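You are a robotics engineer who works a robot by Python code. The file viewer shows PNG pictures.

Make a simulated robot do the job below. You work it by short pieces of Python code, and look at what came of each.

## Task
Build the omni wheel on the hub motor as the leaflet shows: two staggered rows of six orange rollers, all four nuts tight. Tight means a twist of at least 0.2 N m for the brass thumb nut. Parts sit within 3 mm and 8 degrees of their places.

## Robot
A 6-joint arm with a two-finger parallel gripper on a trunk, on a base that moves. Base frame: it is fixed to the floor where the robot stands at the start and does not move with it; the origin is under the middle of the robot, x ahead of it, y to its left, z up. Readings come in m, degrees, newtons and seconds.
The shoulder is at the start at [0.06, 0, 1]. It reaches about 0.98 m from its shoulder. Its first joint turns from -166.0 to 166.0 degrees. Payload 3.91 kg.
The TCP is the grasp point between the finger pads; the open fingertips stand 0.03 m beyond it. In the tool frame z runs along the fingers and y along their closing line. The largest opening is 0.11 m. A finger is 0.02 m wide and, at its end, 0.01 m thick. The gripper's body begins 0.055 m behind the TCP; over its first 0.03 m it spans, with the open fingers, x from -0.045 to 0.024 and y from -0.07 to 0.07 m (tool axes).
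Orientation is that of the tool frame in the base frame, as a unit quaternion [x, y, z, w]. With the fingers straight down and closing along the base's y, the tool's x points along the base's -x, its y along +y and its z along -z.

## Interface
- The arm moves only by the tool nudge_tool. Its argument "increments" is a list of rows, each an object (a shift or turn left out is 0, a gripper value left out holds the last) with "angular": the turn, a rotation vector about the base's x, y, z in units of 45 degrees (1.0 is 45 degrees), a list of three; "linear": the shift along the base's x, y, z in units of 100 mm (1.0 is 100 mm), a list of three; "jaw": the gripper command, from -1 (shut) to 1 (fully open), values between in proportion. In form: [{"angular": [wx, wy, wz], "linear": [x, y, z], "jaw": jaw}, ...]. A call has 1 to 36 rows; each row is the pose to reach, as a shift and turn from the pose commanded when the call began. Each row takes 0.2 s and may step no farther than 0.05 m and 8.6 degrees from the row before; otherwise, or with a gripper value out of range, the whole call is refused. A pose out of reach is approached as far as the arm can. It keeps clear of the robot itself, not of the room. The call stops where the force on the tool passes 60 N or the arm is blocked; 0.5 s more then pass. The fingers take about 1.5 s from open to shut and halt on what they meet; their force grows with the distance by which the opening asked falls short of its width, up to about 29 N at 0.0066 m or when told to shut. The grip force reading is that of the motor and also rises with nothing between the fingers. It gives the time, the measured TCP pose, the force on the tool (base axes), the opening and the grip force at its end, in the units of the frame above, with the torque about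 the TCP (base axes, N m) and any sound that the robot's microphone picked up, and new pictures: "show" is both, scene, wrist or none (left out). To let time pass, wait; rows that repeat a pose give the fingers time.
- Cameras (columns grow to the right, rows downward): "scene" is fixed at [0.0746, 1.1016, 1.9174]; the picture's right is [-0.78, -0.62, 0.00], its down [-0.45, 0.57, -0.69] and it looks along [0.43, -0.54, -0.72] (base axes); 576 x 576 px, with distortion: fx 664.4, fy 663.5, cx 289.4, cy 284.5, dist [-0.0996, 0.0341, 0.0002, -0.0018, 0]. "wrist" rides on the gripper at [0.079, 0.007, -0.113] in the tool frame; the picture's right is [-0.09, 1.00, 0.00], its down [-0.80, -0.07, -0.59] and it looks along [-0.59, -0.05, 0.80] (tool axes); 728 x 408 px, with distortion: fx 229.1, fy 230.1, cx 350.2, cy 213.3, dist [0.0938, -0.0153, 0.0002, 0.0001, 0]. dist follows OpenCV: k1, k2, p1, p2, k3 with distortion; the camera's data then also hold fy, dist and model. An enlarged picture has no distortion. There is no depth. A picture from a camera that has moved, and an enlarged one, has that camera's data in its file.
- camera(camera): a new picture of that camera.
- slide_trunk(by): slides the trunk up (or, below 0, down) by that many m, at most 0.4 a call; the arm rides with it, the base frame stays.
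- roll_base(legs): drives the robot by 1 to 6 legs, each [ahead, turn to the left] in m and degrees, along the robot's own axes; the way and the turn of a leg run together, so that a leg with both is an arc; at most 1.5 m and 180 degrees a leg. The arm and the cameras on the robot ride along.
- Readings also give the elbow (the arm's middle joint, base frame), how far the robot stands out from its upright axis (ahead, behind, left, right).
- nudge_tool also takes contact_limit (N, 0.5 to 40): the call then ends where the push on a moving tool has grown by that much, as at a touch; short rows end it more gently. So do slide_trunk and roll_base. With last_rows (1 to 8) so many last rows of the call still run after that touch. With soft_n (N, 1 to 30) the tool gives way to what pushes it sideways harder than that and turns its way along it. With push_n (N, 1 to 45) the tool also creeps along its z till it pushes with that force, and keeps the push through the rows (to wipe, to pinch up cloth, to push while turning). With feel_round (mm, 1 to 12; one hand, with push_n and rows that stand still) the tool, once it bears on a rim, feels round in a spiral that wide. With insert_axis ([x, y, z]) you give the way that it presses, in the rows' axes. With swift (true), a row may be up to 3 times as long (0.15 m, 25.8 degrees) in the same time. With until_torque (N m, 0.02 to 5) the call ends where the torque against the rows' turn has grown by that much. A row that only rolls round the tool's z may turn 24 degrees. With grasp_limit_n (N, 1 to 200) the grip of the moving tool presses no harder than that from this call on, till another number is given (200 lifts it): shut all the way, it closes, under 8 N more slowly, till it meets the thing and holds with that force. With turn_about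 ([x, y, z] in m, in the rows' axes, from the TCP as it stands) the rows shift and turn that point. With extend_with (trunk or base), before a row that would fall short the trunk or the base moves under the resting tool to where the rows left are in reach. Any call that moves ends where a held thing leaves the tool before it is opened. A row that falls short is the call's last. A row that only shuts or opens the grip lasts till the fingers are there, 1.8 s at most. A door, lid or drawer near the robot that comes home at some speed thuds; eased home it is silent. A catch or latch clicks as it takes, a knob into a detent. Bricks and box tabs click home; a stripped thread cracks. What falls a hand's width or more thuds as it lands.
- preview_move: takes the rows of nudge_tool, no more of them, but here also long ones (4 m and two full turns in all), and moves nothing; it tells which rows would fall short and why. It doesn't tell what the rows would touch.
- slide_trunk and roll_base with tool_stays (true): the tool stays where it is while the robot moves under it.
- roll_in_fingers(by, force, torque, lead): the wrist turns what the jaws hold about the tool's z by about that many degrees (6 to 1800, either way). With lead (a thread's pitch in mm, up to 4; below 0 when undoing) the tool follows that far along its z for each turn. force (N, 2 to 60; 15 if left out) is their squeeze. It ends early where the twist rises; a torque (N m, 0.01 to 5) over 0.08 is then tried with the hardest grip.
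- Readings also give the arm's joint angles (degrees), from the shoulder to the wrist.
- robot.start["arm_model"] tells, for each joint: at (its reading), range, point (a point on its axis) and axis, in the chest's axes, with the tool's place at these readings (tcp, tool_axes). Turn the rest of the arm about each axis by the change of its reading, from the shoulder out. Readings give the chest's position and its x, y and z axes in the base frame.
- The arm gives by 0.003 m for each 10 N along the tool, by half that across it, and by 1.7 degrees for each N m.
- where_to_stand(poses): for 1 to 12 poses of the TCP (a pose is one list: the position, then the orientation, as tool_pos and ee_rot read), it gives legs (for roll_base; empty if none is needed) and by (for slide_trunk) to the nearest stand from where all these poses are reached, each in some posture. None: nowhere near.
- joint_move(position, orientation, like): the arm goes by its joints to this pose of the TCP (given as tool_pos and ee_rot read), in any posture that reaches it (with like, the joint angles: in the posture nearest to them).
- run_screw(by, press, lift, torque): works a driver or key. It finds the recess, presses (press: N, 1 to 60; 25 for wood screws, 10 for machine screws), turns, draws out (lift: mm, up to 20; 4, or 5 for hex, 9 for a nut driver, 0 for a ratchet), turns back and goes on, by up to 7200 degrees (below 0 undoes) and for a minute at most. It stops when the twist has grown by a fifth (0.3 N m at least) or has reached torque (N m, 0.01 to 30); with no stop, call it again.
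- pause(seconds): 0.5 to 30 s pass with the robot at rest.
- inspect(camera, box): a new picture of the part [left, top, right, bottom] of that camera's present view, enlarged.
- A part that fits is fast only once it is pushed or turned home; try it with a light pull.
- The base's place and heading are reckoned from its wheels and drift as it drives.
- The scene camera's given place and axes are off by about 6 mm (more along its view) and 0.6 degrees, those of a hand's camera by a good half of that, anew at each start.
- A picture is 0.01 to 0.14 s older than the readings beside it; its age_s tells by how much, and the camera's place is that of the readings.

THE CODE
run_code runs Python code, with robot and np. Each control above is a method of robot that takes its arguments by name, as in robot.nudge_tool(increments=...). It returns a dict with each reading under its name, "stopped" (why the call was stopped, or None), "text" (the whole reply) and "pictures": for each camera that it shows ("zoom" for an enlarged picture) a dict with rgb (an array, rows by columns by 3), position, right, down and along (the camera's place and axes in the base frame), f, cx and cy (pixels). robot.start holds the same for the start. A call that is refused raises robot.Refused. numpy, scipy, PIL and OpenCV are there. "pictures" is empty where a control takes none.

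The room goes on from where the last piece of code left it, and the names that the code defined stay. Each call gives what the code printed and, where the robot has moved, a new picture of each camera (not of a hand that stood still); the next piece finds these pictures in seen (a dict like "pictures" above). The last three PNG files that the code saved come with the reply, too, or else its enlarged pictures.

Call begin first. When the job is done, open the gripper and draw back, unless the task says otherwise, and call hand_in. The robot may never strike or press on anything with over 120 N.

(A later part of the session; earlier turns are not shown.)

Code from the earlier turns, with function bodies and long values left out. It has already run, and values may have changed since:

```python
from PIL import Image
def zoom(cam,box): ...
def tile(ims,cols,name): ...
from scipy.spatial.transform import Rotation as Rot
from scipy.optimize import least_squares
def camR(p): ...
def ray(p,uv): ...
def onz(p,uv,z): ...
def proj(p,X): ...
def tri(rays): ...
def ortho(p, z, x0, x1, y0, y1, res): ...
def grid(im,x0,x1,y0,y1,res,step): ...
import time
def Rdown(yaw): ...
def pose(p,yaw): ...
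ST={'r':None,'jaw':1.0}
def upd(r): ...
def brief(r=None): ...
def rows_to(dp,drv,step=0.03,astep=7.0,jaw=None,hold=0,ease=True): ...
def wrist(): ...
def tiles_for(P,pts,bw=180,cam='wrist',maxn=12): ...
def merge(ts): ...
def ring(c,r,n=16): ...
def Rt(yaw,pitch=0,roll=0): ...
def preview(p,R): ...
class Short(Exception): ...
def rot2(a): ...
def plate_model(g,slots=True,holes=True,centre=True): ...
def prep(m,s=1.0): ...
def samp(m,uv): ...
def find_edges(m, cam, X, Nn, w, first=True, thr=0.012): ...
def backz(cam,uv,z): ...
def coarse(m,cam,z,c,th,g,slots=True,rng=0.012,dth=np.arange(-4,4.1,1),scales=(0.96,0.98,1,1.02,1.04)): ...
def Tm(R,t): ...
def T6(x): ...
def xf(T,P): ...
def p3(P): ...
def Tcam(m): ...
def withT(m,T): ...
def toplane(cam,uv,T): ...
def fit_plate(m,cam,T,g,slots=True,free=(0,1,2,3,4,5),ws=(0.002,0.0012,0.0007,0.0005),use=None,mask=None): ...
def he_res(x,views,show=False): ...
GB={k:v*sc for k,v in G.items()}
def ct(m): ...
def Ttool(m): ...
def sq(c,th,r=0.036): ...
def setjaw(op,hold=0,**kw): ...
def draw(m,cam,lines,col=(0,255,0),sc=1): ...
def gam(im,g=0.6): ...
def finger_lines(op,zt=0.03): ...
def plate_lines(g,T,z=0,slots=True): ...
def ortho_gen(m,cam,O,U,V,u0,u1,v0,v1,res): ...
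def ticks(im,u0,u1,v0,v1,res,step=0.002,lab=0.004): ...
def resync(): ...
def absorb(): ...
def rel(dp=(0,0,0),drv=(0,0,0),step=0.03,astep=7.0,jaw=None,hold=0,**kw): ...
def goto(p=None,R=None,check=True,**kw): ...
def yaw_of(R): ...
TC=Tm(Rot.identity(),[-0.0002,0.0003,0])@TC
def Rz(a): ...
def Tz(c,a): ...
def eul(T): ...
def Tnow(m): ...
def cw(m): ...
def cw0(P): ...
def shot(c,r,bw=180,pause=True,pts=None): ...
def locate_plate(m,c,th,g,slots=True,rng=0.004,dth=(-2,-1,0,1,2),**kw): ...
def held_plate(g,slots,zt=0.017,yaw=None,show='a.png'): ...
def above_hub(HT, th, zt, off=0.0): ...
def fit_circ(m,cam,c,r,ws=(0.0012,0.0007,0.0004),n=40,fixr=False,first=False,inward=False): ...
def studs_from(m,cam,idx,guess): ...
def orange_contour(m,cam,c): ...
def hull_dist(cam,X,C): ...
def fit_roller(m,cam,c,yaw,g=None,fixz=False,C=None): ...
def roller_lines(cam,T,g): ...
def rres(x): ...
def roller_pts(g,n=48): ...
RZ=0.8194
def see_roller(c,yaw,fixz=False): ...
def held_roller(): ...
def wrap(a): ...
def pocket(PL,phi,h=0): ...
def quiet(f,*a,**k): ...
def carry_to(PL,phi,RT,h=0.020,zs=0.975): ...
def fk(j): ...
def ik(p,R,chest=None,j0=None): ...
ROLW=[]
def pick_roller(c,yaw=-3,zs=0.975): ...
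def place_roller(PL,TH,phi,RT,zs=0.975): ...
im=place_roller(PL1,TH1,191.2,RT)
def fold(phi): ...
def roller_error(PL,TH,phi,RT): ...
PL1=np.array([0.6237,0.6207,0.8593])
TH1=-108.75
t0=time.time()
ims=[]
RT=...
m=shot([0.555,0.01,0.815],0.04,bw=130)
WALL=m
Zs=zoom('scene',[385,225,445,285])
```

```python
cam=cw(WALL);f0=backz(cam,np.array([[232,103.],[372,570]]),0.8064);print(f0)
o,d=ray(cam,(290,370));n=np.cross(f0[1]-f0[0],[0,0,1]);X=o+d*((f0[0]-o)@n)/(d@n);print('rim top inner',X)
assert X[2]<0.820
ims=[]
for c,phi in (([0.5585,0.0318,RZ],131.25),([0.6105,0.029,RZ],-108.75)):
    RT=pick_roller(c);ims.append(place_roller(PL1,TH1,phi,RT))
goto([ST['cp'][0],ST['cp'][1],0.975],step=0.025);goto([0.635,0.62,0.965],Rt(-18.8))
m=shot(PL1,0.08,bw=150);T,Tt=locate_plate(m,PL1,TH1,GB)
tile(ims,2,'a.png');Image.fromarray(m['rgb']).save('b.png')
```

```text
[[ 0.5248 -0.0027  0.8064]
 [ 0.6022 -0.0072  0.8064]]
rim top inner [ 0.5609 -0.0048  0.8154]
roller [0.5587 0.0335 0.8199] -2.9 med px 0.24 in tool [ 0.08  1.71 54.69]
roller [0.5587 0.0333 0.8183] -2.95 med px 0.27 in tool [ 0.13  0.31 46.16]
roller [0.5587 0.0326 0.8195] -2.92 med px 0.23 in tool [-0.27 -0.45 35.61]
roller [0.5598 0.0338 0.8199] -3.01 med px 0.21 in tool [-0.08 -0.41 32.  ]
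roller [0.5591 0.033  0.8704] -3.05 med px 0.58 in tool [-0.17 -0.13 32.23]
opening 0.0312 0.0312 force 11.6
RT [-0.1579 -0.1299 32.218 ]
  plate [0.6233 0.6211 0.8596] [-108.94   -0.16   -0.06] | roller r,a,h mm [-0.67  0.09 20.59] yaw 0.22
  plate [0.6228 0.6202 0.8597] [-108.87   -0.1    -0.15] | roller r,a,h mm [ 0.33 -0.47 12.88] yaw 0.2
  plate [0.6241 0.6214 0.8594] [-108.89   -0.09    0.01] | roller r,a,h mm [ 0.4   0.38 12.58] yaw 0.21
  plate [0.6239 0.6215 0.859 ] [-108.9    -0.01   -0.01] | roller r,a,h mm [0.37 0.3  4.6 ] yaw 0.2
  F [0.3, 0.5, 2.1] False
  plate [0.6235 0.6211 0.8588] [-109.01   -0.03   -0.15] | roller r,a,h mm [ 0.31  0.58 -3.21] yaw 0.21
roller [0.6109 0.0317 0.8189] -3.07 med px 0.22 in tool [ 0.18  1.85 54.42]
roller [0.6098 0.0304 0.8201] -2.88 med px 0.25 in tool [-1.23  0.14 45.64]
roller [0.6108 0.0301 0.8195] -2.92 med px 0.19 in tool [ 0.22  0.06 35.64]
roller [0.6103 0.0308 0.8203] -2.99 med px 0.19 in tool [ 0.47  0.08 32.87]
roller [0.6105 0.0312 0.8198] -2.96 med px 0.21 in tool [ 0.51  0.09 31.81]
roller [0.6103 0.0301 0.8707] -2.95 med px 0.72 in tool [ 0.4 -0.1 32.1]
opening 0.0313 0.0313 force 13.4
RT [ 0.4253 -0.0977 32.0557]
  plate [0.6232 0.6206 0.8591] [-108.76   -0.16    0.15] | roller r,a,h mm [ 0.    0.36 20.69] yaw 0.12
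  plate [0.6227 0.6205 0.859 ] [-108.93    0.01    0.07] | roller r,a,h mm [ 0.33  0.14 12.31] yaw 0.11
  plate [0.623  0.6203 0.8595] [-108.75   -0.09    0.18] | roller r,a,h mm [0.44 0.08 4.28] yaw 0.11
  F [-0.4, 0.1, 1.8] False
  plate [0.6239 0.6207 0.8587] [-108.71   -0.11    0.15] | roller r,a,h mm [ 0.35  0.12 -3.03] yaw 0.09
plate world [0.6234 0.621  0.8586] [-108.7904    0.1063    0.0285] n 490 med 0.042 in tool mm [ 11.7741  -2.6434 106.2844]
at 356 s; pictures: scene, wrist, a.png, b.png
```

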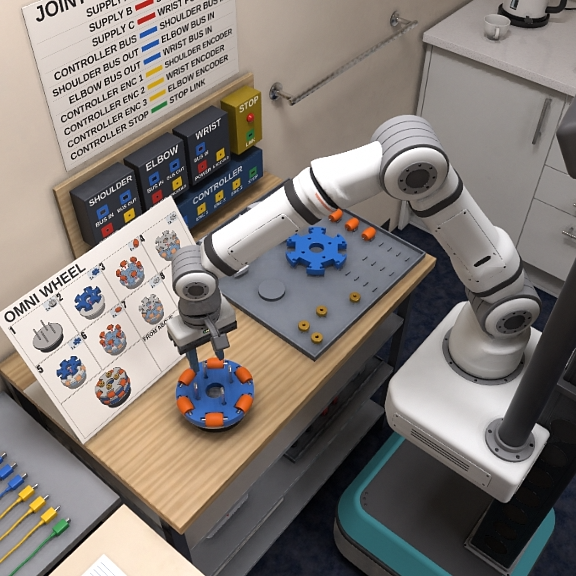

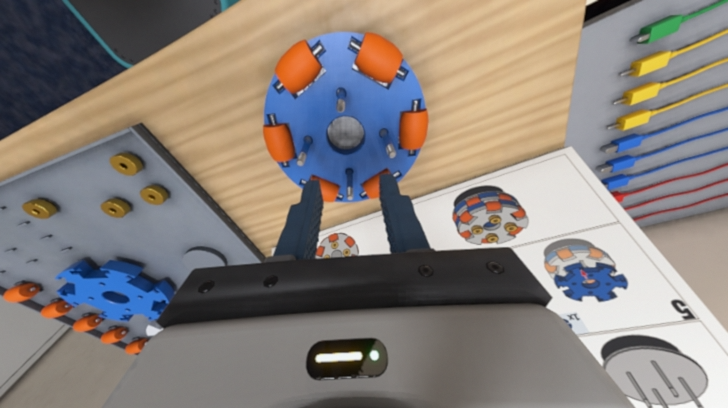

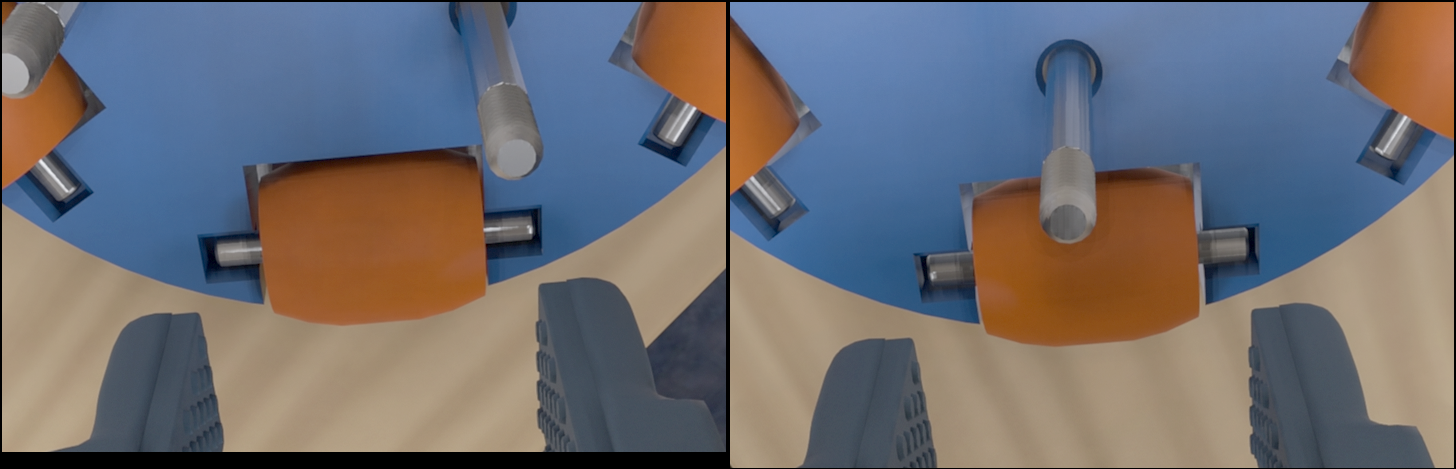

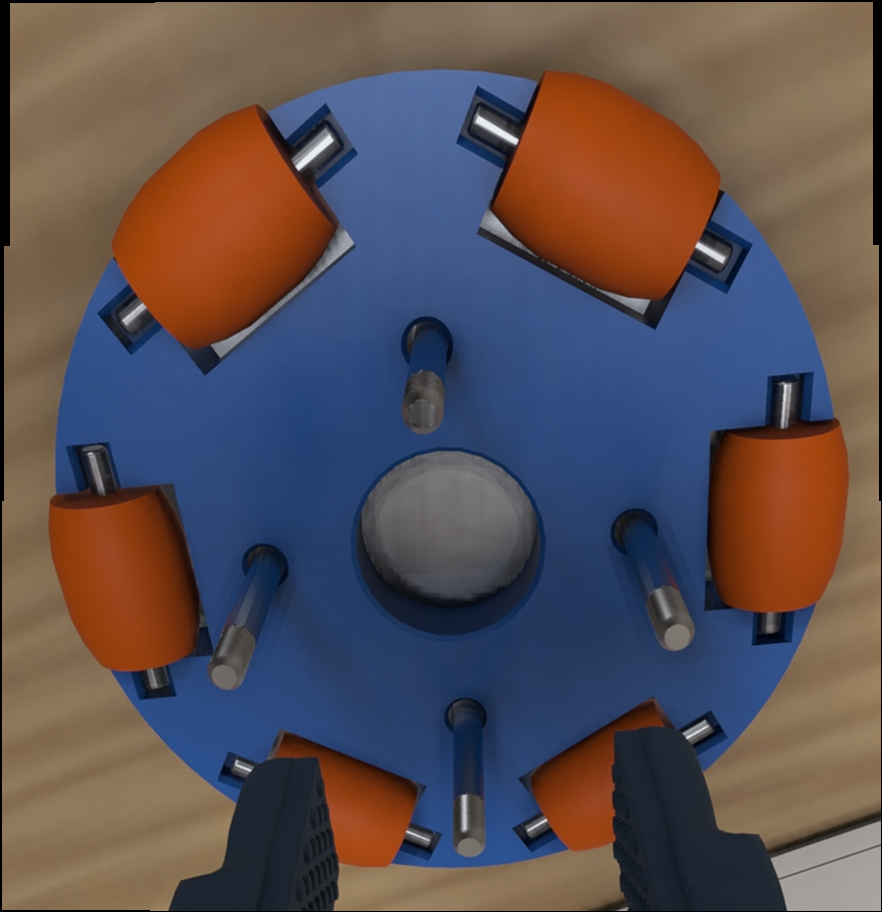

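```python
goto([0.635,0.62,0.99]);goto([0.68,0.30,0.99],Rt(0),step=0.04,jaw=1)
goto([0.89,0.16,0.96],Rt(0),step=0.03);goto([0.89,0.16,0.92],Rt(0),step=0.015);brief()
W2m=shot([0.885,0.16,0.826],0.085,bw=150)
goto([0.89,0.29,0.92],Rt(0),step=0.02);brief()
W1m=shot([0.89,0.32,0.826],0.085,bw=150)
a=(0.78,0.98,0.06,0.26,0.0003);i2=grid(ortho(cw(W2m),0.826,*a),*a,0.05)
a=(0.78,0.98,0.22,0.42,0.0003);i1=grid(ortho(cw(W1m),0.826,*a),*a,0.05)
tile([i1,i2],2,'a.png')
```

```text
t362.8 p [0.8899, 0.1608, 0.9193] ypr [-0.34  0.23 -0.11] F [-0.2, -0.2, -0.1] M [0.01, -0.02, 0.0] op 0.11 gf 0.1 j [4.3, 43.1, 0.0, 79.8, -0.1, 57.1, -5.3]  ["joints allow a turn about the tool's z of: [170.0, -160.0]"]
t365.3 p [0.8905, 0.2913, 0.9203] ypr [-0.34  0.   -0.11] F [0.1, 0.3, 0.0] M [0.01, -0.05, -0.02] op 0.11 gf 0.0 j [-7.6, 43.3, 0.0, 79.4, -0.1, 57.3, 6.6]  ["joints allow a turn about the tool's z of: [160.0, -170.0]"]
at 366 s; pictures: scene, wrist, a.png
```

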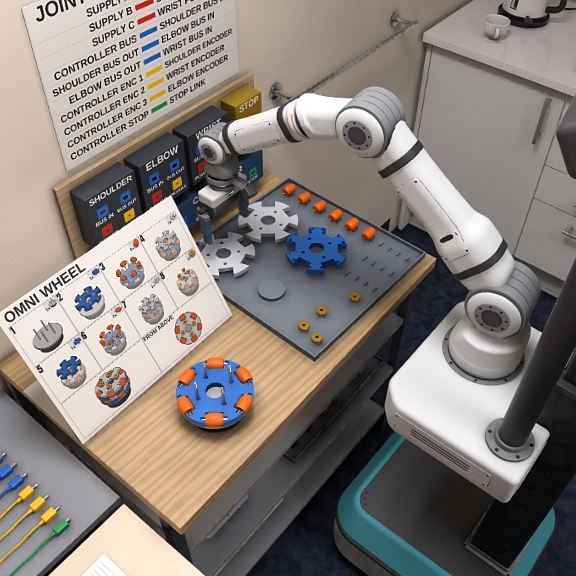

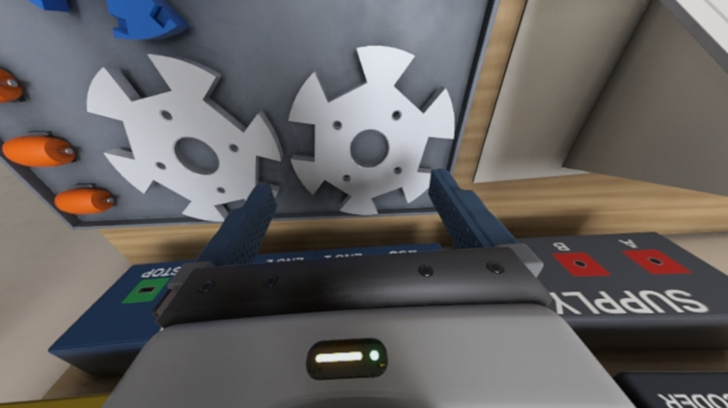

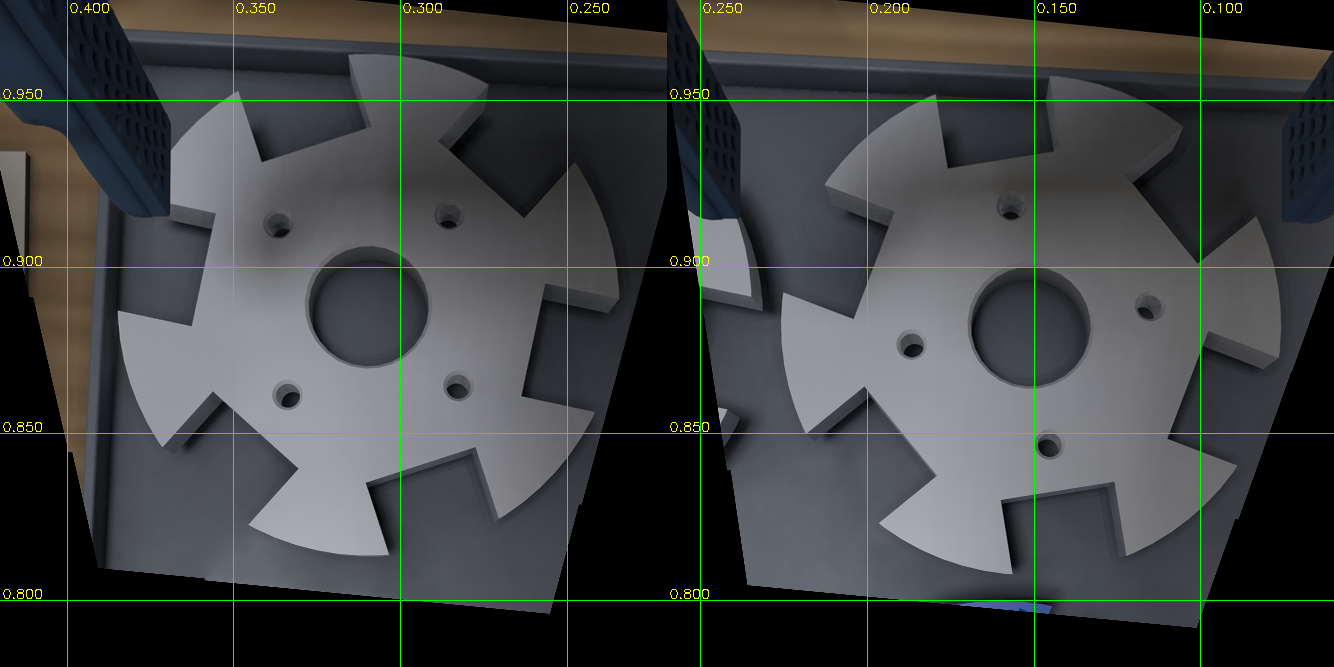

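```python
GW=dict(GB)
WS=[(W1m,np.array([0.888,0.3095,0.827]),-41.5),(W2m,np.array([0.882,0.1515,0.827]),8.8)]
keys=['d','w','rh','rc','R']
for m,c,th in WS: m['T'],_=locate_plate(m,c,th,GW,False)
for it in range(2):
    for m,c,th in WS: m['T'],m['uv'],m['k'],m['res']=fit_plate(m,cw(m),m['T'],GW,False,ws=(0.0008,0.0005))
    Q=[toplane(cw(m),m['uv'][m['k']],m['T']) for m,_,_ in WS]
    def res(x):
        g=dict(GW);g.update(zip(keys,x));P,N,_=plate_model(g,False)
        return np.concatenate([((q-P[m['k']])*N[m['k']]).sum(1) for q,(m,_,_) in zip(Q,WS)])
    s=least_squares(res,[GW[k] for k in keys],loss='cauchy',f_scale=1e-4,x_scale=1e-3);GW.update(zip(keys,s.x))
print({k:round(float(v)*1000,2) for k,v in GW.items()},np.median(abs(s.fun))*1000,[m['T'][:3,3] for m,_,_ in WS])
ims=[]
for m,_,_ in WS:
  T=m['T']
  for kk in range(6):
    Tk=T@Tm(Rot.from_euler('z',60*kk,degrees=True),[0,0,0])
    for sg in (1,-1):
        O=xf(Tk,np.array([0,sg*GW['w'],0])); n=-sg*Tk[:3,1]; v=cw(m)['position']-xf(Tk,np.array([0.064,sg*GW['w'],0]))
        if n@v/np.linalg.norm(v)>0.36:
            a=(0.046,0.078,-0.016,0.004,0.00005); ims.append(ticks(gam(ortho_gen(m,cw(m),O,Tk[:3,0],Tk[:3,2],*a),0.7),*a))
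tile(ims[:4],2,'a.png')
```

```text
plate world [0.8879 0.3095 0.8282] [-41.9914   0.0232   0.0058] n 409 med 0.035 in tool mm [ 2.3902 18.4861 92.3778]
plate world [0.8821 0.1511 0.8274] [ 9.1235 -0.02   -0.0665] n 407 med 0.03 in tool mm [ 7.5371 -9.0444 93.1795]
{'R': 74.48, 'd': 50.04, 'w': 17.13, 'rb': 36.0, 'rh': 4.55, 'rc': 18.88, 'rs': 63.99, 'ws': 4.05, 'ls': 8.27} 0.030091342530453827 [array([0.8879, 0.3095, 0.8282]), array([0.8821, 0.1511, 0.8274])]
at 366 s; pictures: a.png
```

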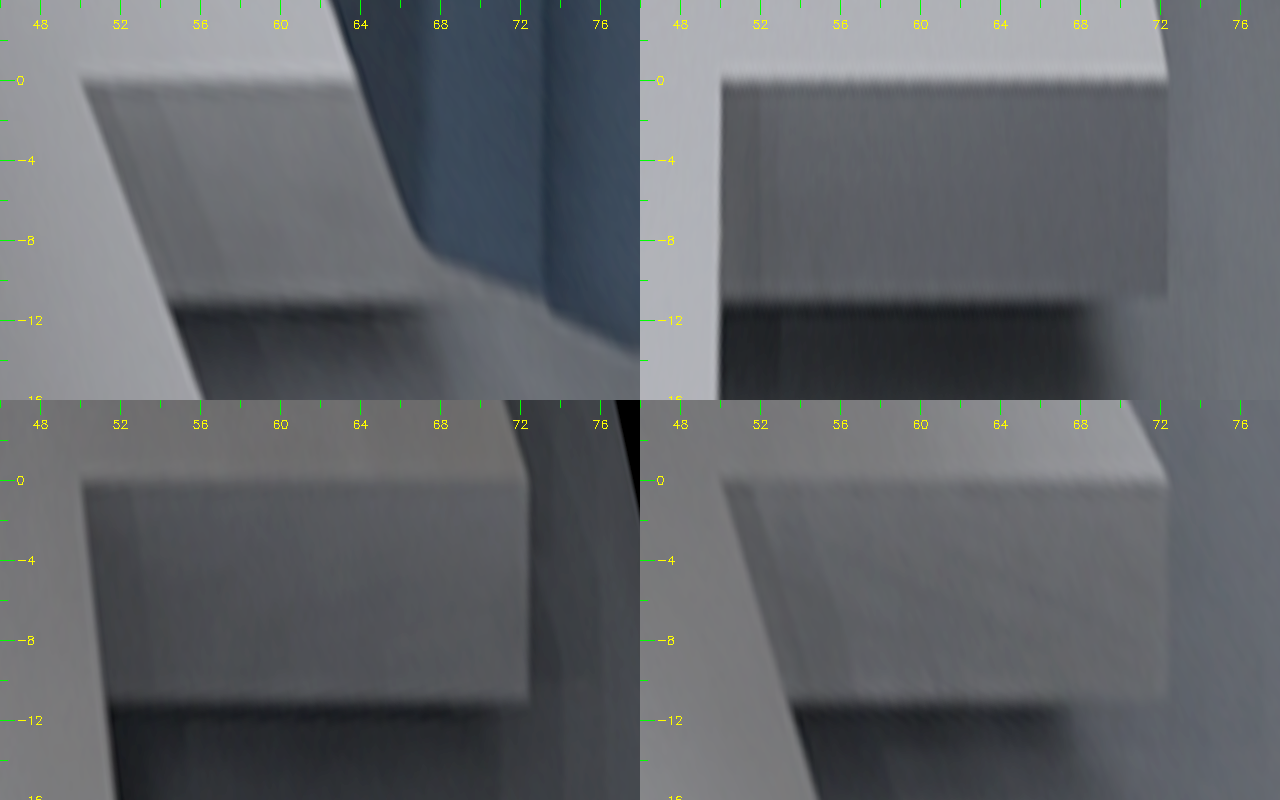

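```python
def pick_plate(c,th,g,slots,zt,yaw):
    c=np.array(c)
    goto([c[0],c[1],c[2]+0.075],Rt(yaw),step=0.02,jaw=1);goto([c[0],c[1],c[2]+0.042],step=0.008)
    m=shot(c,0.08);T,Tt=locate_plate(m,c,th,g,slots)
    dy=wrap(eul(T)[0]-th+yaw-yaw_of(Rot.from_matrix(Tnow(m)[:3,:3])))
    rel(Tnow(m)[:3,:3]@(Tt[:3,3]-[0,0,0.031]),[0,0,0.7*dy],step=0.003)
    m=shot(c,0.08);T,Tt=locate_plate(m,c,th,g,slots)
    d=Tnow(m)[:3,:3]@(Tt[:3,3]-[0,0,zt]);d[:2]*=0.6
    r=rel(d,step=0.002,contact_limit=5,hold=1);assert not r['stopped']
    m=shot(c,0.08);T,Tt=locate_plate(m,c,th,g,slots)
    if abs(Tt[2,3]-zt)>0.0007: rel([0,0,-(Tt[2,3]-zt)*0.8],step=0.001,hold=1)
    upd(robot.nudge_tool(increments=[{'jaw':-1}]*2,grasp_limit_n=27));brief();assert 0.098<ST['r']['opening']<0.1015
    rel([0,0,0.012],step=0.002);brief()
    rel([0,0,0.03],step=0.006);brief()
    return held_plate(g,slots,zt,yaw=wrap(th-yaw))
m,T,Tt=pick_plate([0.8879,0.3095,0.8278],-42,GW,False,0.024,48)
```

```text
plate world [0.8885 0.3083 0.8279] [-41.9784   0.0696   0.0353] n 402 med 0.033 in tool mm [ 0.3336 -0.7733 41.9534]
plate world [0.888  0.3084 0.8285] [-41.9266   0.0718  -0.0049] n 389 med 0.032 in tool mm [ 0.3321 -0.3846 30.9711]
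plate world [0.8886 0.3081 0.8284] [-41.9377   0.0498  -0.0283] n 384 med 0.029 in tool mm [-0.0727 -0.0735 24.5746]
t373.8 p [0.8896, 0.3081, 0.8524] ypr [48.16  0.01 -0.26] F [0.7, -0.9, 0.5] M [0.05, 0.01, -0.02] op 0.0997 gf 28.4 j [-9.3, 48.7, 0.0, 81.0, -0.2, 50.4, -40.1]  ['mean force: [-0.26, 0.2, 0.47]', "joints allow a turn about the tool's z of: [210.0, -130.0]"]
t375.3 p [0.8888, 0.3091, 0.8642] ypr [48.16  0.06 -0.15] F [0.7, 0.1, -1.6] M [0.03, -0.01, 0.02] op 0.0997 gf 28.8 j [-9.3, 47.7, 0.0, 80.9, -0.2, 51.6, -40.1]  ["joints allow a turn about the tool's z of: [210.0, -130.0]"]
t376.7 p [0.8879, 0.3087, 0.8948] ypr [48.16  0.06 -0.15] F [-0.4, -0.5, -2.3] M [-0.01, 0.01, 0.03] op 0.0997 gf 29.1 j [-9.3, 45.3, 0.0, 80.2, -0.2, 54.7, -40.2]  ["joints allow a turn about the tool's z of: [210.0, -130.0]"]
plate world [0.8879 0.3079 0.8699] [-41.9966   0.0764  -0.1357] n 379 med 0.034 in tool mm [ 0.0863 -0.0928 24.314 ]
rel. rotation [-90.1034  -0.2161   0.0754]
at 377 s; pictures: scene, wrist, a.png
```

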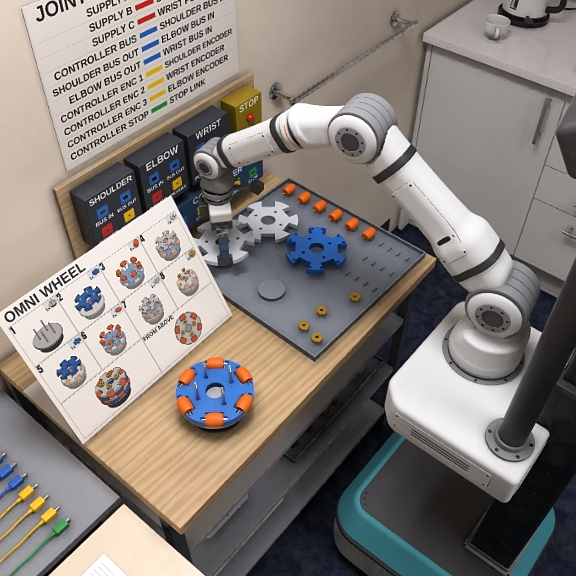

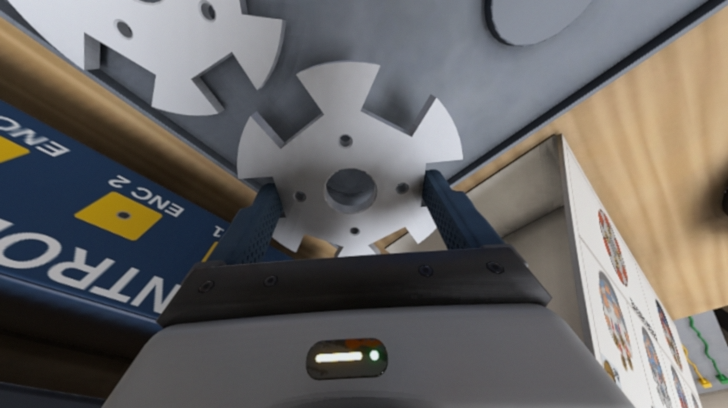

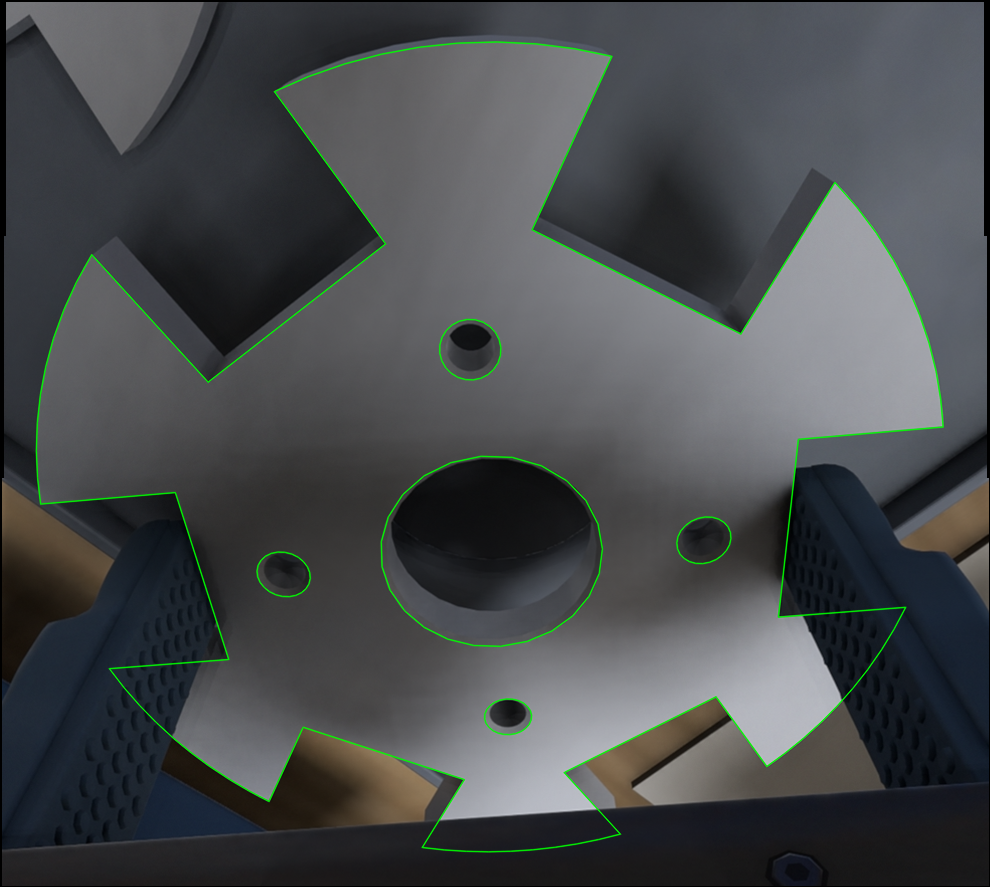

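```python
HUB=np.array([0.6234,0.6210,0.9102]);HA=-18.82
def standoff(HT,th,thick,g,slots):
    c0=ST['cp'].copy()
    goto([c0[0],c0[1],0.92],step=0.01); goto([0.66,0.31,0.985],step=0.02)
    p,R=above_hub(HT,th,HUB[2]+thick+0.005,0.047)
    goto([min(p[0],0.648),p[1],0.985],R,step=0.02,astep=5);goto(p,R,step=0.007);brief()
    return look_studs(HT,th,thick,g,slots)
def look_studs(HT,th,thick,g,slots):
    upd(robot.pause(seconds=0.5));m=shot(xf(Tm(ST['R'],ST['p']),np.array([0.03,0,0.025])),0.07,bw=150,pause=False)
    cam=cw(m); HT2=np.linalg.inv(Tnow(m))@fit_plate(m,cam,Tnow(m)@HT,g,slots,ws=(0.0012,0.0007,0.0005))[0]
    print('in hand before/now',HT[:3,3]*1000,HT2[:3,3]*1000,np.degrees(Rot.from_matrix((np.linalg.inv(HT)@HT2)[:3,:3]).as_rotvec()))
    S4=sq(HUB,np.radians(HA)); xt=xf(np.linalg.inv(Tnow(m)),S4)[:,0]; idx=[i for i in range(4) if xt[i]>0.03]
    # coarse shift by the sum of edge strength round the three tips
    a=np.linspace(0,2*np.pi,24,endpoint=False);u=np.c_[np.cos(a),np.sin(a),0*a];best=(-1,)
    for dx in np.arange(-0.002,0.0021,0.00015):
        for dy in np.arange(-0.002,0.0021,0.00015):
            c=(S4[idx]+[dx,dy,0])[:,None]
            vi,_=samp(m,proj(cam,(c+0.0017*u).reshape(-1,3)));vo,_=samp(m,proj(cam,(c+0.0023*u).reshape(-1,3)))
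            sc=np.clip((vi-vo).mean(1),-0.4,0.4).sum()
            if sc>best[0]: best=(sc,dx,dy)
    x=studs_from(m,cam,idx,S4[idx]+[best[1],best[2],0])
    Pw=Tnow(m)@HT2; cb=xf(Pw,np.array([0,0,-thick])); d=x[:3]-cb; dyaw=wrap(th-eul(Pw)[0])
    print('plate',eul(Pw),'shift',d,'dyaw',dyaw)
    Image.fromarray(draw(m,cam,[ring(s_,0.002,24) for s_ in sq(x[:3],x[3])]+plate_lines(g,Pw,slots=slots))).save('a.png')
    return d,dyaw,HT2
HT=Tt.copy(); d,dyaw,HT=standoff(HT,HA-90,0.011,GW,False)
```

```text
t386.1 p [0.6673, 0.6057, 0.9502] ypr [-18.53   0.32   0.17] F [-0.8, -0.7, -2.4] M [-0.03, 0.01, -0.01] op 0.0997 gf 28.5 j [-44.6, 31.6, 0.0, 95.6, 0.4, 53.0, 61.5]  ["joints allow a turn about the tool's z of: [110.0, -230.0]"]
in hand before/now [ 0.0863 -0.0928 24.314 ] [ 0.0364 -0.0837 24.3419] [-0.0541  0.0082 -0.0024]
1 [0.6353 0.6558 0.9102] 2.0 0.007 40
2 [0.5898 0.6335 0.9102] 2.02 0.009 40
3 [0.6123 0.5878 0.9102] 2.16 0.083 34
hub [0.6239 0.6219 0.9099] -18.767418995479783 [ 0.5736  0.1954 -0.6089  0.3243  0.1337 -0.5827]
plate [-108.6744    0.1917    0.151 ] shift [-0.0436  0.0153 -0.0046] dyaw -0.14562932154223063
at 387 s; pictures: scene, wrist, a.png
```

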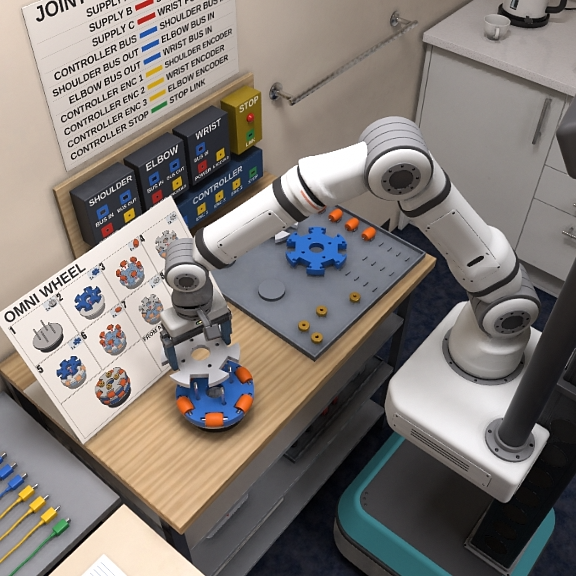

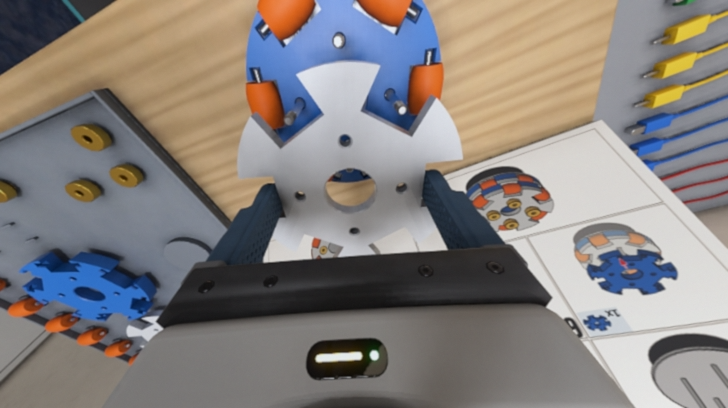

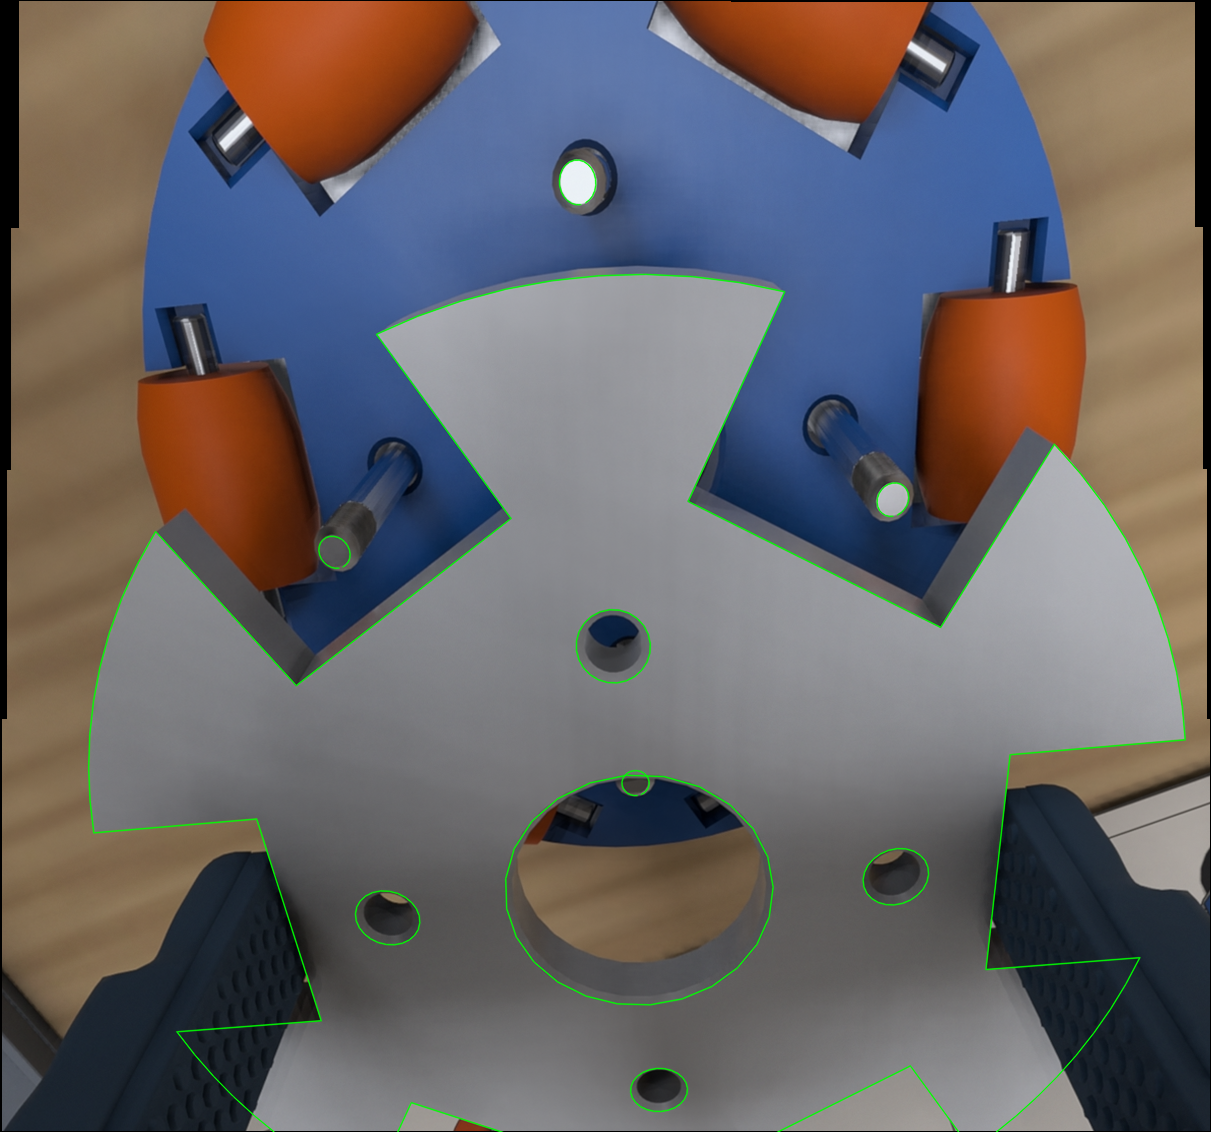

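```python
def thread_on(d,dyaw,zend,lim=4):
    rel([d[0],d[1],0],[0,0,dyaw*0.7],step=0.007,hold=1);brief()
    r=rel([0,0,d[2]+0.002],step=0.001,contact_limit=lim)
    for i in range(2):
        if r['stopped']: brief(); return False
        r=rel([0,0,-0.004],step=0.0007,contact_limit=lim);brief()
    while not r['stopped'] and ST['cp'][2]>zend+0.0005:
        r=rel([0,0,max(zend-ST['cp'][2],-0.012)],step=0.002,contact_limit=lim+1);brief()
    return not r['stopped']
print(thread_on(d,dyaw,0.9035))
Image.fromarray(zoom('scene',[170,345,260,435])['rgb']).save('a.png')
```

```text
t388.3 p [0.6251, 0.6206, 0.951] ypr [-18.53   0.34   0.06] F [-0.5, -0.7, -2.0] M [0.02, 0.0, 0.02] op 0.0997 gf 29.2 j [-48.9, 29.4, 0.0, 99.6, 0.4, 51.1, 65.7]  ["joints allow a turn about the tool's z of: [100.0, -230.0]"]
t390.9 p [0.6235, 0.622, 0.9446] ypr [-18.53   0.34   0.06] F [-0.1, -0.4, -1.3] M [0.0, -0.01, 0.02] op 0.0997 gf 28.7 j [-48.9, 29.8, 0.0, 100.0, 0.4, 50.3, 65.7]  ["joints allow a turn about the tool's z of: [100.0, -230.0]"]
t392.6 p [0.6251, 0.6212, 0.9406] ypr [-18.64   0.43   0.19] F [-1.5, -0.9, -0.9] M [-0.05, 0.06, -0.04] op 0.0997 gf 29.2 j [-48.9, 30.2, 0.0, 100.1, 0.5, 49.9, 65.8]  ["joints allow a turn about the tool's z of: [100.0, -240.0]"]
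t394.5 p [0.6247, 0.6221, 0.9315] ypr [-18.64   0.43   0.19] F [-0.1, 0.1, -1.7] M [0.0, 0.01, -0.02] op 0.0997 gf 28.8 j [-49.0, 30.9, 0.0, 100.5, 0.4, 48.8, 65.8] STOP:stopped in row 6: the force on the tool changed by as much as was asked; the commanded pose now lies on the row's line, as far along as the tool got ["joints allow a turn about the tool's z of: [100.0, -240.0]", "stopped in row 6: the force on the tool changed by as much as was asked; the commanded pose now lies on the row's line, as far along as the tool got"]
False
at 395 s; pictures: scene, wrist, a.png
```

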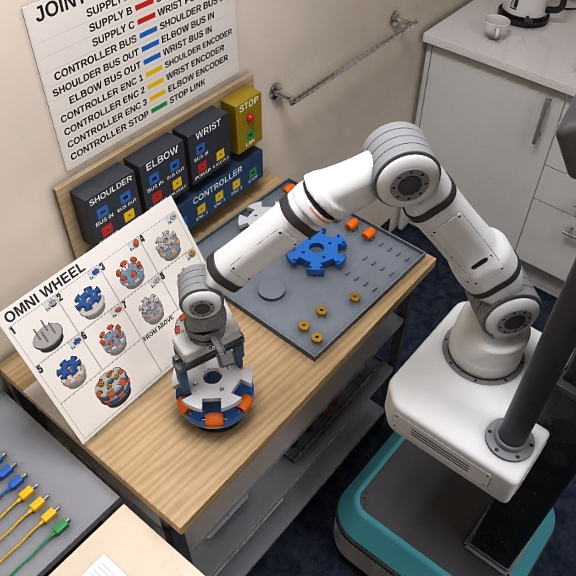

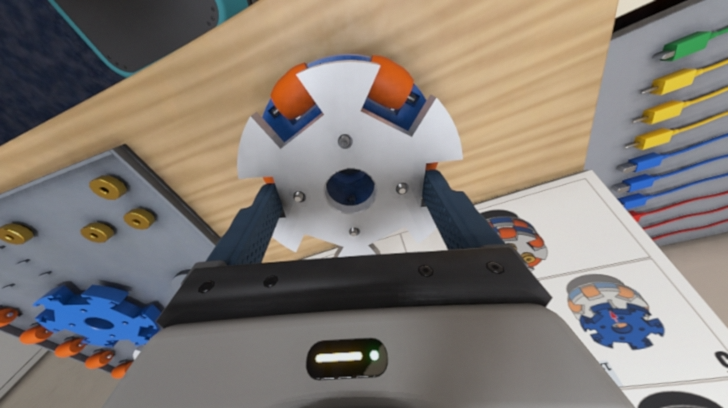

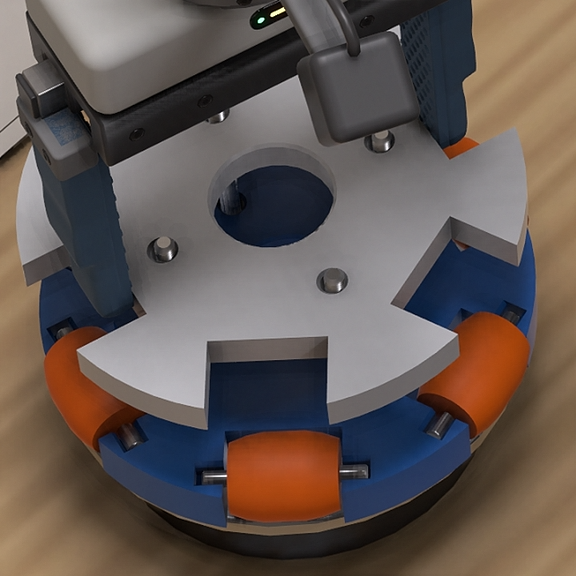

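```python
def stud_offset(HT,g,slots,show='a.png'):
    upd(robot.pause(seconds=0.5));m=shot(xf(Tm(ST['R'],ST['p']),np.array([0.0,0,0.02])),0.07,bw=130,pause=False)
    cam=cw(m); HT2=np.linalg.inv(Tnow(m))@fit_plate(m,cam,Tnow(m)@HT,g,slots,ws=(0.0015,0.0007,0.0005),use=['floor','side','rim','centre'])[0]
    print('in hand before/now',HT[:3,3]*1000,HT2[:3,3]*1000,np.degrees(Rot.from_matrix((np.linalg.inv(HT)@HT2)[:3,:3]).as_rotvec()))
    Pw=Tnow(m)@HT2; x=studs_from(m,cam,[0,1,2,3],sq([Pw[0,3],Pw[1,3],HUB[2]],np.radians(HA)))
    print('plate',Pw[:3,3],eul(Pw),'studs minus plate',(x[:3]-Pw[:3,3])*1000)
    Image.fromarray(draw(m,cam,[ring(s_,0.002,24) for s_ in sq(x[:3],x[3])]+plate_lines(g,Pw,slots=slots))).save(show)
    return x,Pw,HT2
x,Pw,HT2=stud_offset(HT,GW,False);brief()
```

```text
in hand before/now [ 0.0364 -0.0837 24.3419] [ 0.0386 -0.0774 24.3191] [ 0.0366 -0.0125  0.    ]
0 [0.6589 0.6096 0.9102] 1.99 0.021 38
1 [0.6364 0.6556 0.9102] 2.04 0.026 40
2 [0.5907 0.6332 0.9102] 2.24 0.052 34
3 [0.613  0.588  0.9102] 2.21 0.098 24
hub [0.625  0.6215 0.9098] -19.025488156358957 [ 1.3719 -1.9161 -0.4896  0.016   1.4749  0.5516 -2.4397  1.0479]
plate [0.6248 0.622  0.9072] [-108.6703    0.1789    0.1735] studs minus plate [ 0.1586 -0.4568  2.5607]
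t395.0 p [0.6247, 0.6221, 0.9316] ypr [-18.64   0.43   0.19] F [-0.3, -0.3, -1.5] M [0.0, 0.01, -0.02] op 0.0997 gf 29.1 j [-49.0, 31.0, 0.0, 100.5, 0.4, 48.7, 65.8]  ['mean force: [0.24, -0.15, -1.55]']
at 395 s; pictures: scene, wrist, a.png
```

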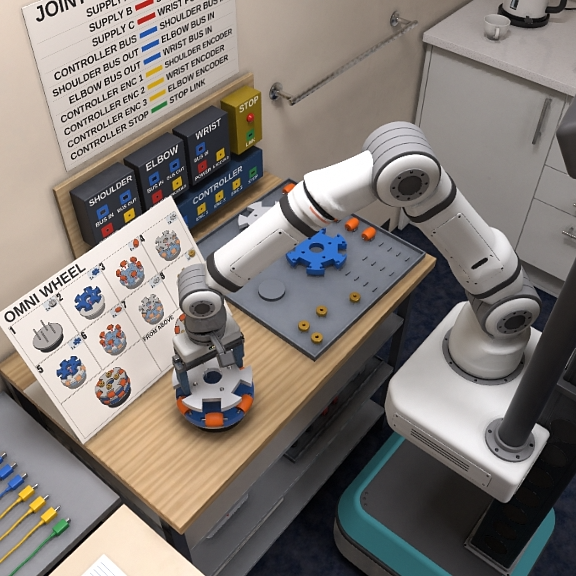

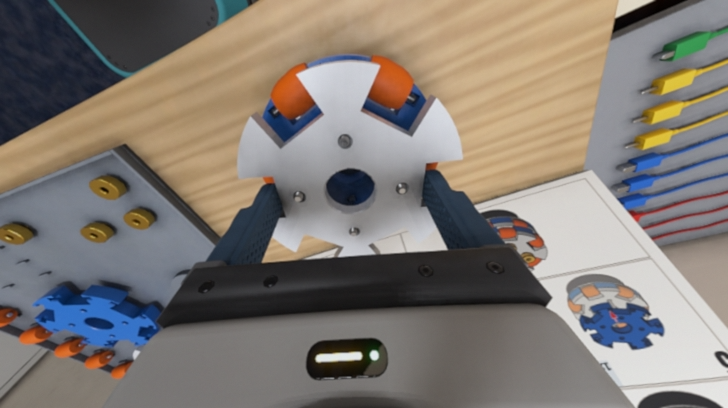

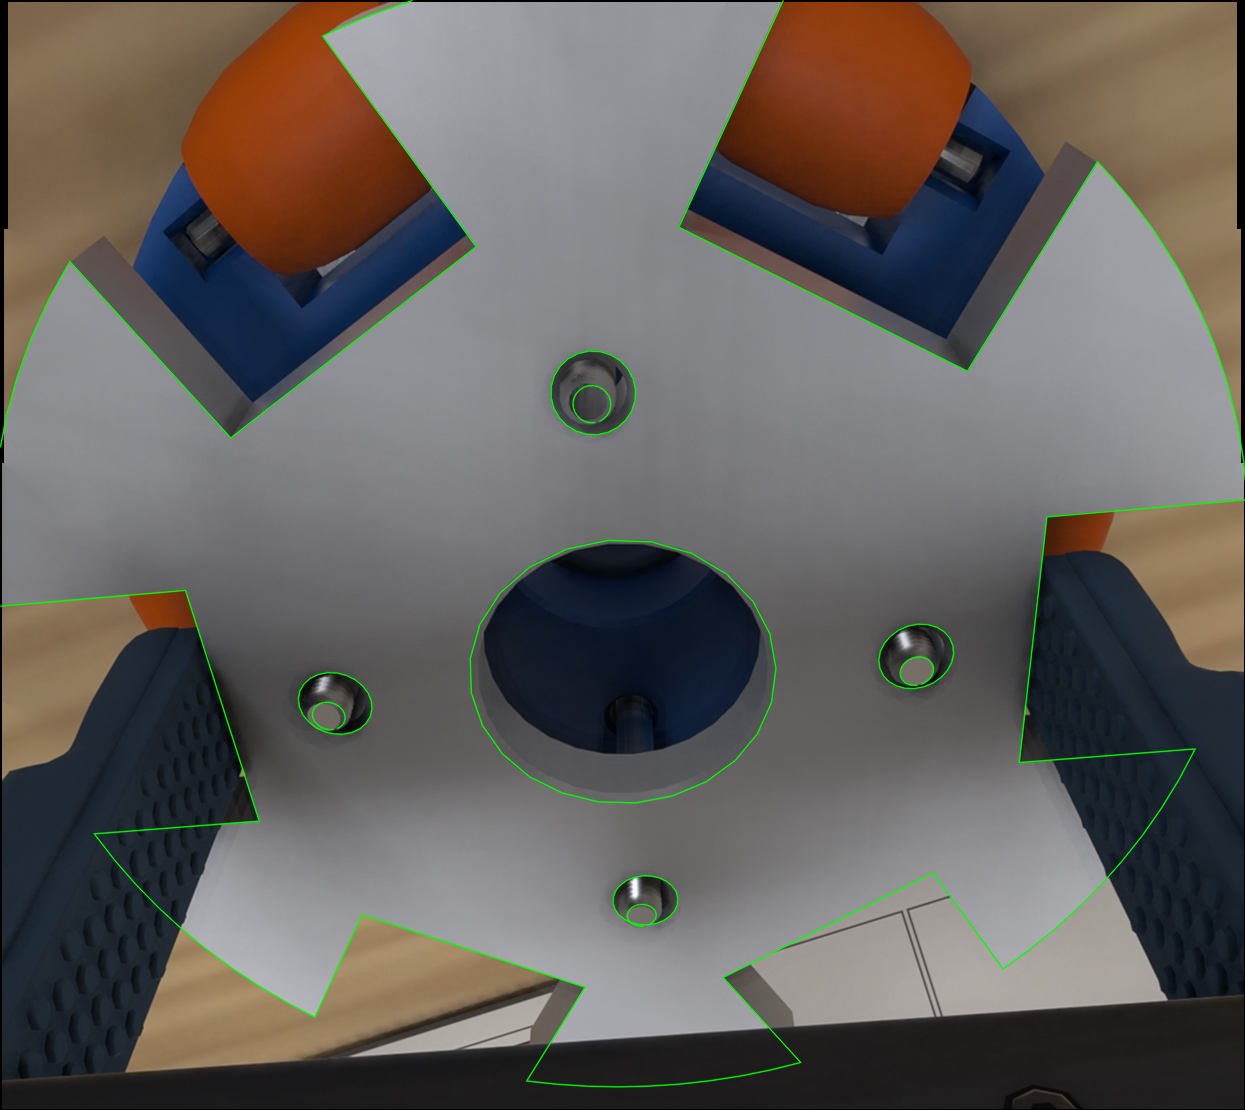

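```python
rel([0.0,-0.0004,0.0003],[0,0,-0.1],step=0.001,hold=1);brief()
def go_down(zend,lim=6,step=0.0015,seg=0.01):
    while ST['cp'][2]>zend+0.0005:
        r=rel([0,0,max(zend-ST['cp'][2],-seg)],step=step,contact_limit=lim);print(r['tool_pos'],r['ft_force'],r['moment'],bool(r['stopped']))
        if r['stopped']: return False
    return True
print(go_down(0.9035))
Image.fromarray(zoom('scene',[170,345,260,435])['rgb']).save('a.png')
```

```text
t395.5 p [0.624, 0.6208, 0.931] ypr [-19.     0.34   0.06] F [-0.8, -1.5, -2.3] M [0.0, -0.02, 0.02] op 0.0997 gf 29.1 j [-48.9, 30.8, 0.0, 100.6, 0.5, 48.7, 66.1]  ["joints allow a turn about the tool's z of: [100.0, -240.0]"]
[0.6232, 0.6206, 0.9206] [-3.2, 2.6, -1.4] [0.06, 0.09, 0.06] False
[0.6243, 0.6211, 0.9118] [-2.2, 1.4, -0.4] [0.13, 0.07, 0.11] False
[0.625, 0.6208, 0.904] [-3.2, 2.1, 0.1] [0.1, 0.02, 0.08] False
True
at 400 s; pictures: scene, wrist, a.png
```

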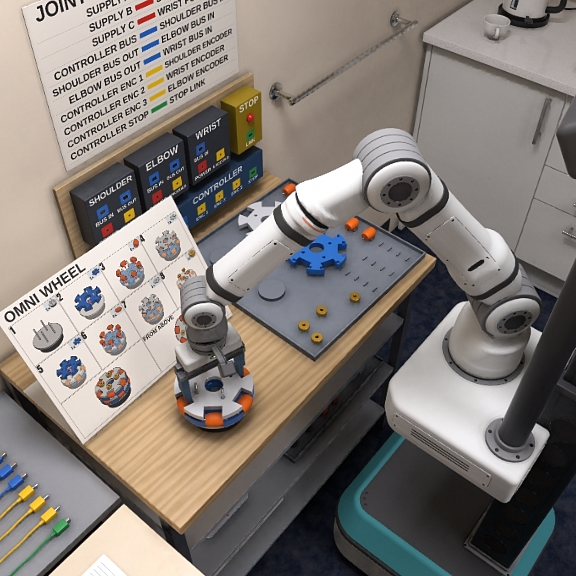

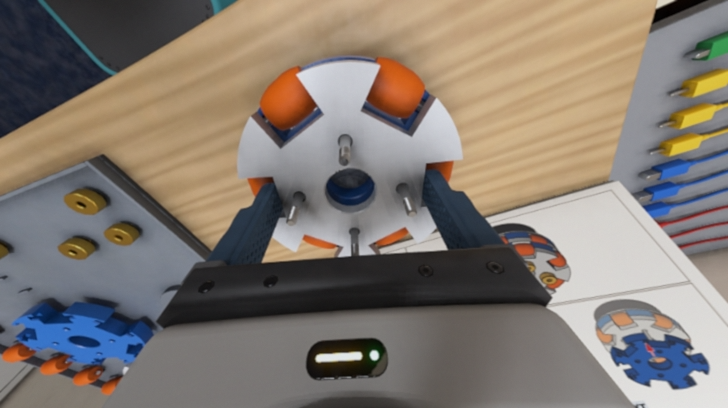

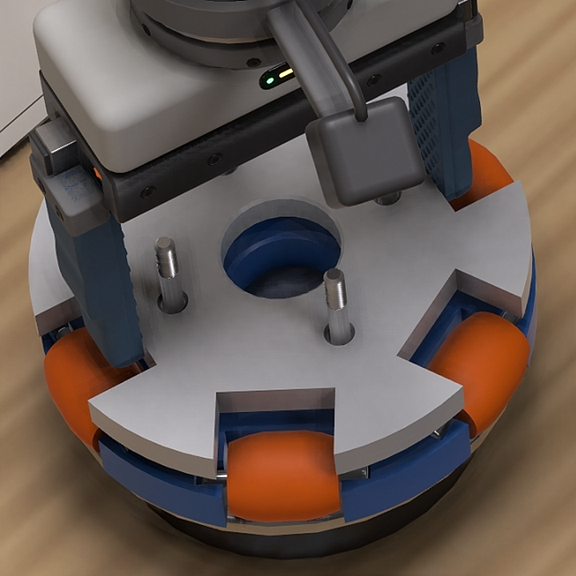

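```python
rel([-0.0005,0.00035,0],[0,0,0.1],step=0.001,hold=2);brief()
r=rel([0,0,-0.0065],step=0.0005,contact_limit=3);brief()
x,Pw,HT2=stud_offset(HT,GW,False,show='b.png');brief()
Image.fromarray(zoom('scene',[170,345,260,435])['rgb']).save('a.png')
```

```text
t401.1 p [0.6254, 0.6217, 0.9013] ypr [-19.     0.13  -0.09] F [-0.6, -1.0, 0.2] M [-0.02, 0.04, 0.01] op 0.0997 gf 28.8 j [-49.0, 33.4, 0.0, 101.5, 0.0, 45.4, 66.5]  ['mean force: [-0.81, 0.09, -1.46]', "joints allow a turn about the tool's z of: [100.0, -240.0]"]
t403.0 p [0.6236, 0.6209, 0.9005] ypr [-19.     0.25  -0.08] F [0.4, -0.9, -0.2] M [0.03, 0.09, 0.0] op 0.0997 gf 29.3 j [-49.1, 33.5, 0.0, 101.5, 0.1, 45.3, 66.4] STOP:stopped in row 7: the force on the tool changed by as much as was asked; the commanded pose now lies on the row's line, as far along as the tool got ["joints allow a turn about the tool's z of: [100.0, -240.0]", "stopped in row 7: the force on the tool changed by as much as was asked; the commanded pose now lies on the row's line, as far along as the tool got"]
in hand before/now [ 0.0364 -0.0837 24.3419] [ 0.0331 -0.0864 24.3065] [ 0.0595  0.0078 -0.0001]
0 [0.6576 0.6093 0.9102] 2.14 0.101 23
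1 [0.6347 0.6554 0.9102] 2.04 0.077 15
2 [0.5888 0.6329 0.9102] 1.94 0.006 40
3 [0.6121 0.5871 0.9102] 1.95 0.084 10
hub [0.623  0.6214 0.9105] -18.60572406519117 [ 2.6656 -1.4898  0.689   0.4922 -0.06    2.458  -2.9654 -2.1679]
plate [0.6236 0.6211 0.8766] [-108.9341    0.0214   -0.1316] studs minus plate [-0.6045  0.2078 33.9597]
t403.5 p [0.6237, 0.6209, 0.9006] ypr [-19.     0.25  -0.08] F [1.2, 0.2, -0.9] M [0.03, 0.01, 0.06] op 0.0997 gf 28.9 j [-49.1, 33.5, 0.0, 101.5, 0.1, 45.3, 66.4]  ['mean force: [0.21, -0.11, -1.23]']
at 403 s; pictures: scene, wrist, b.png, a.png
```

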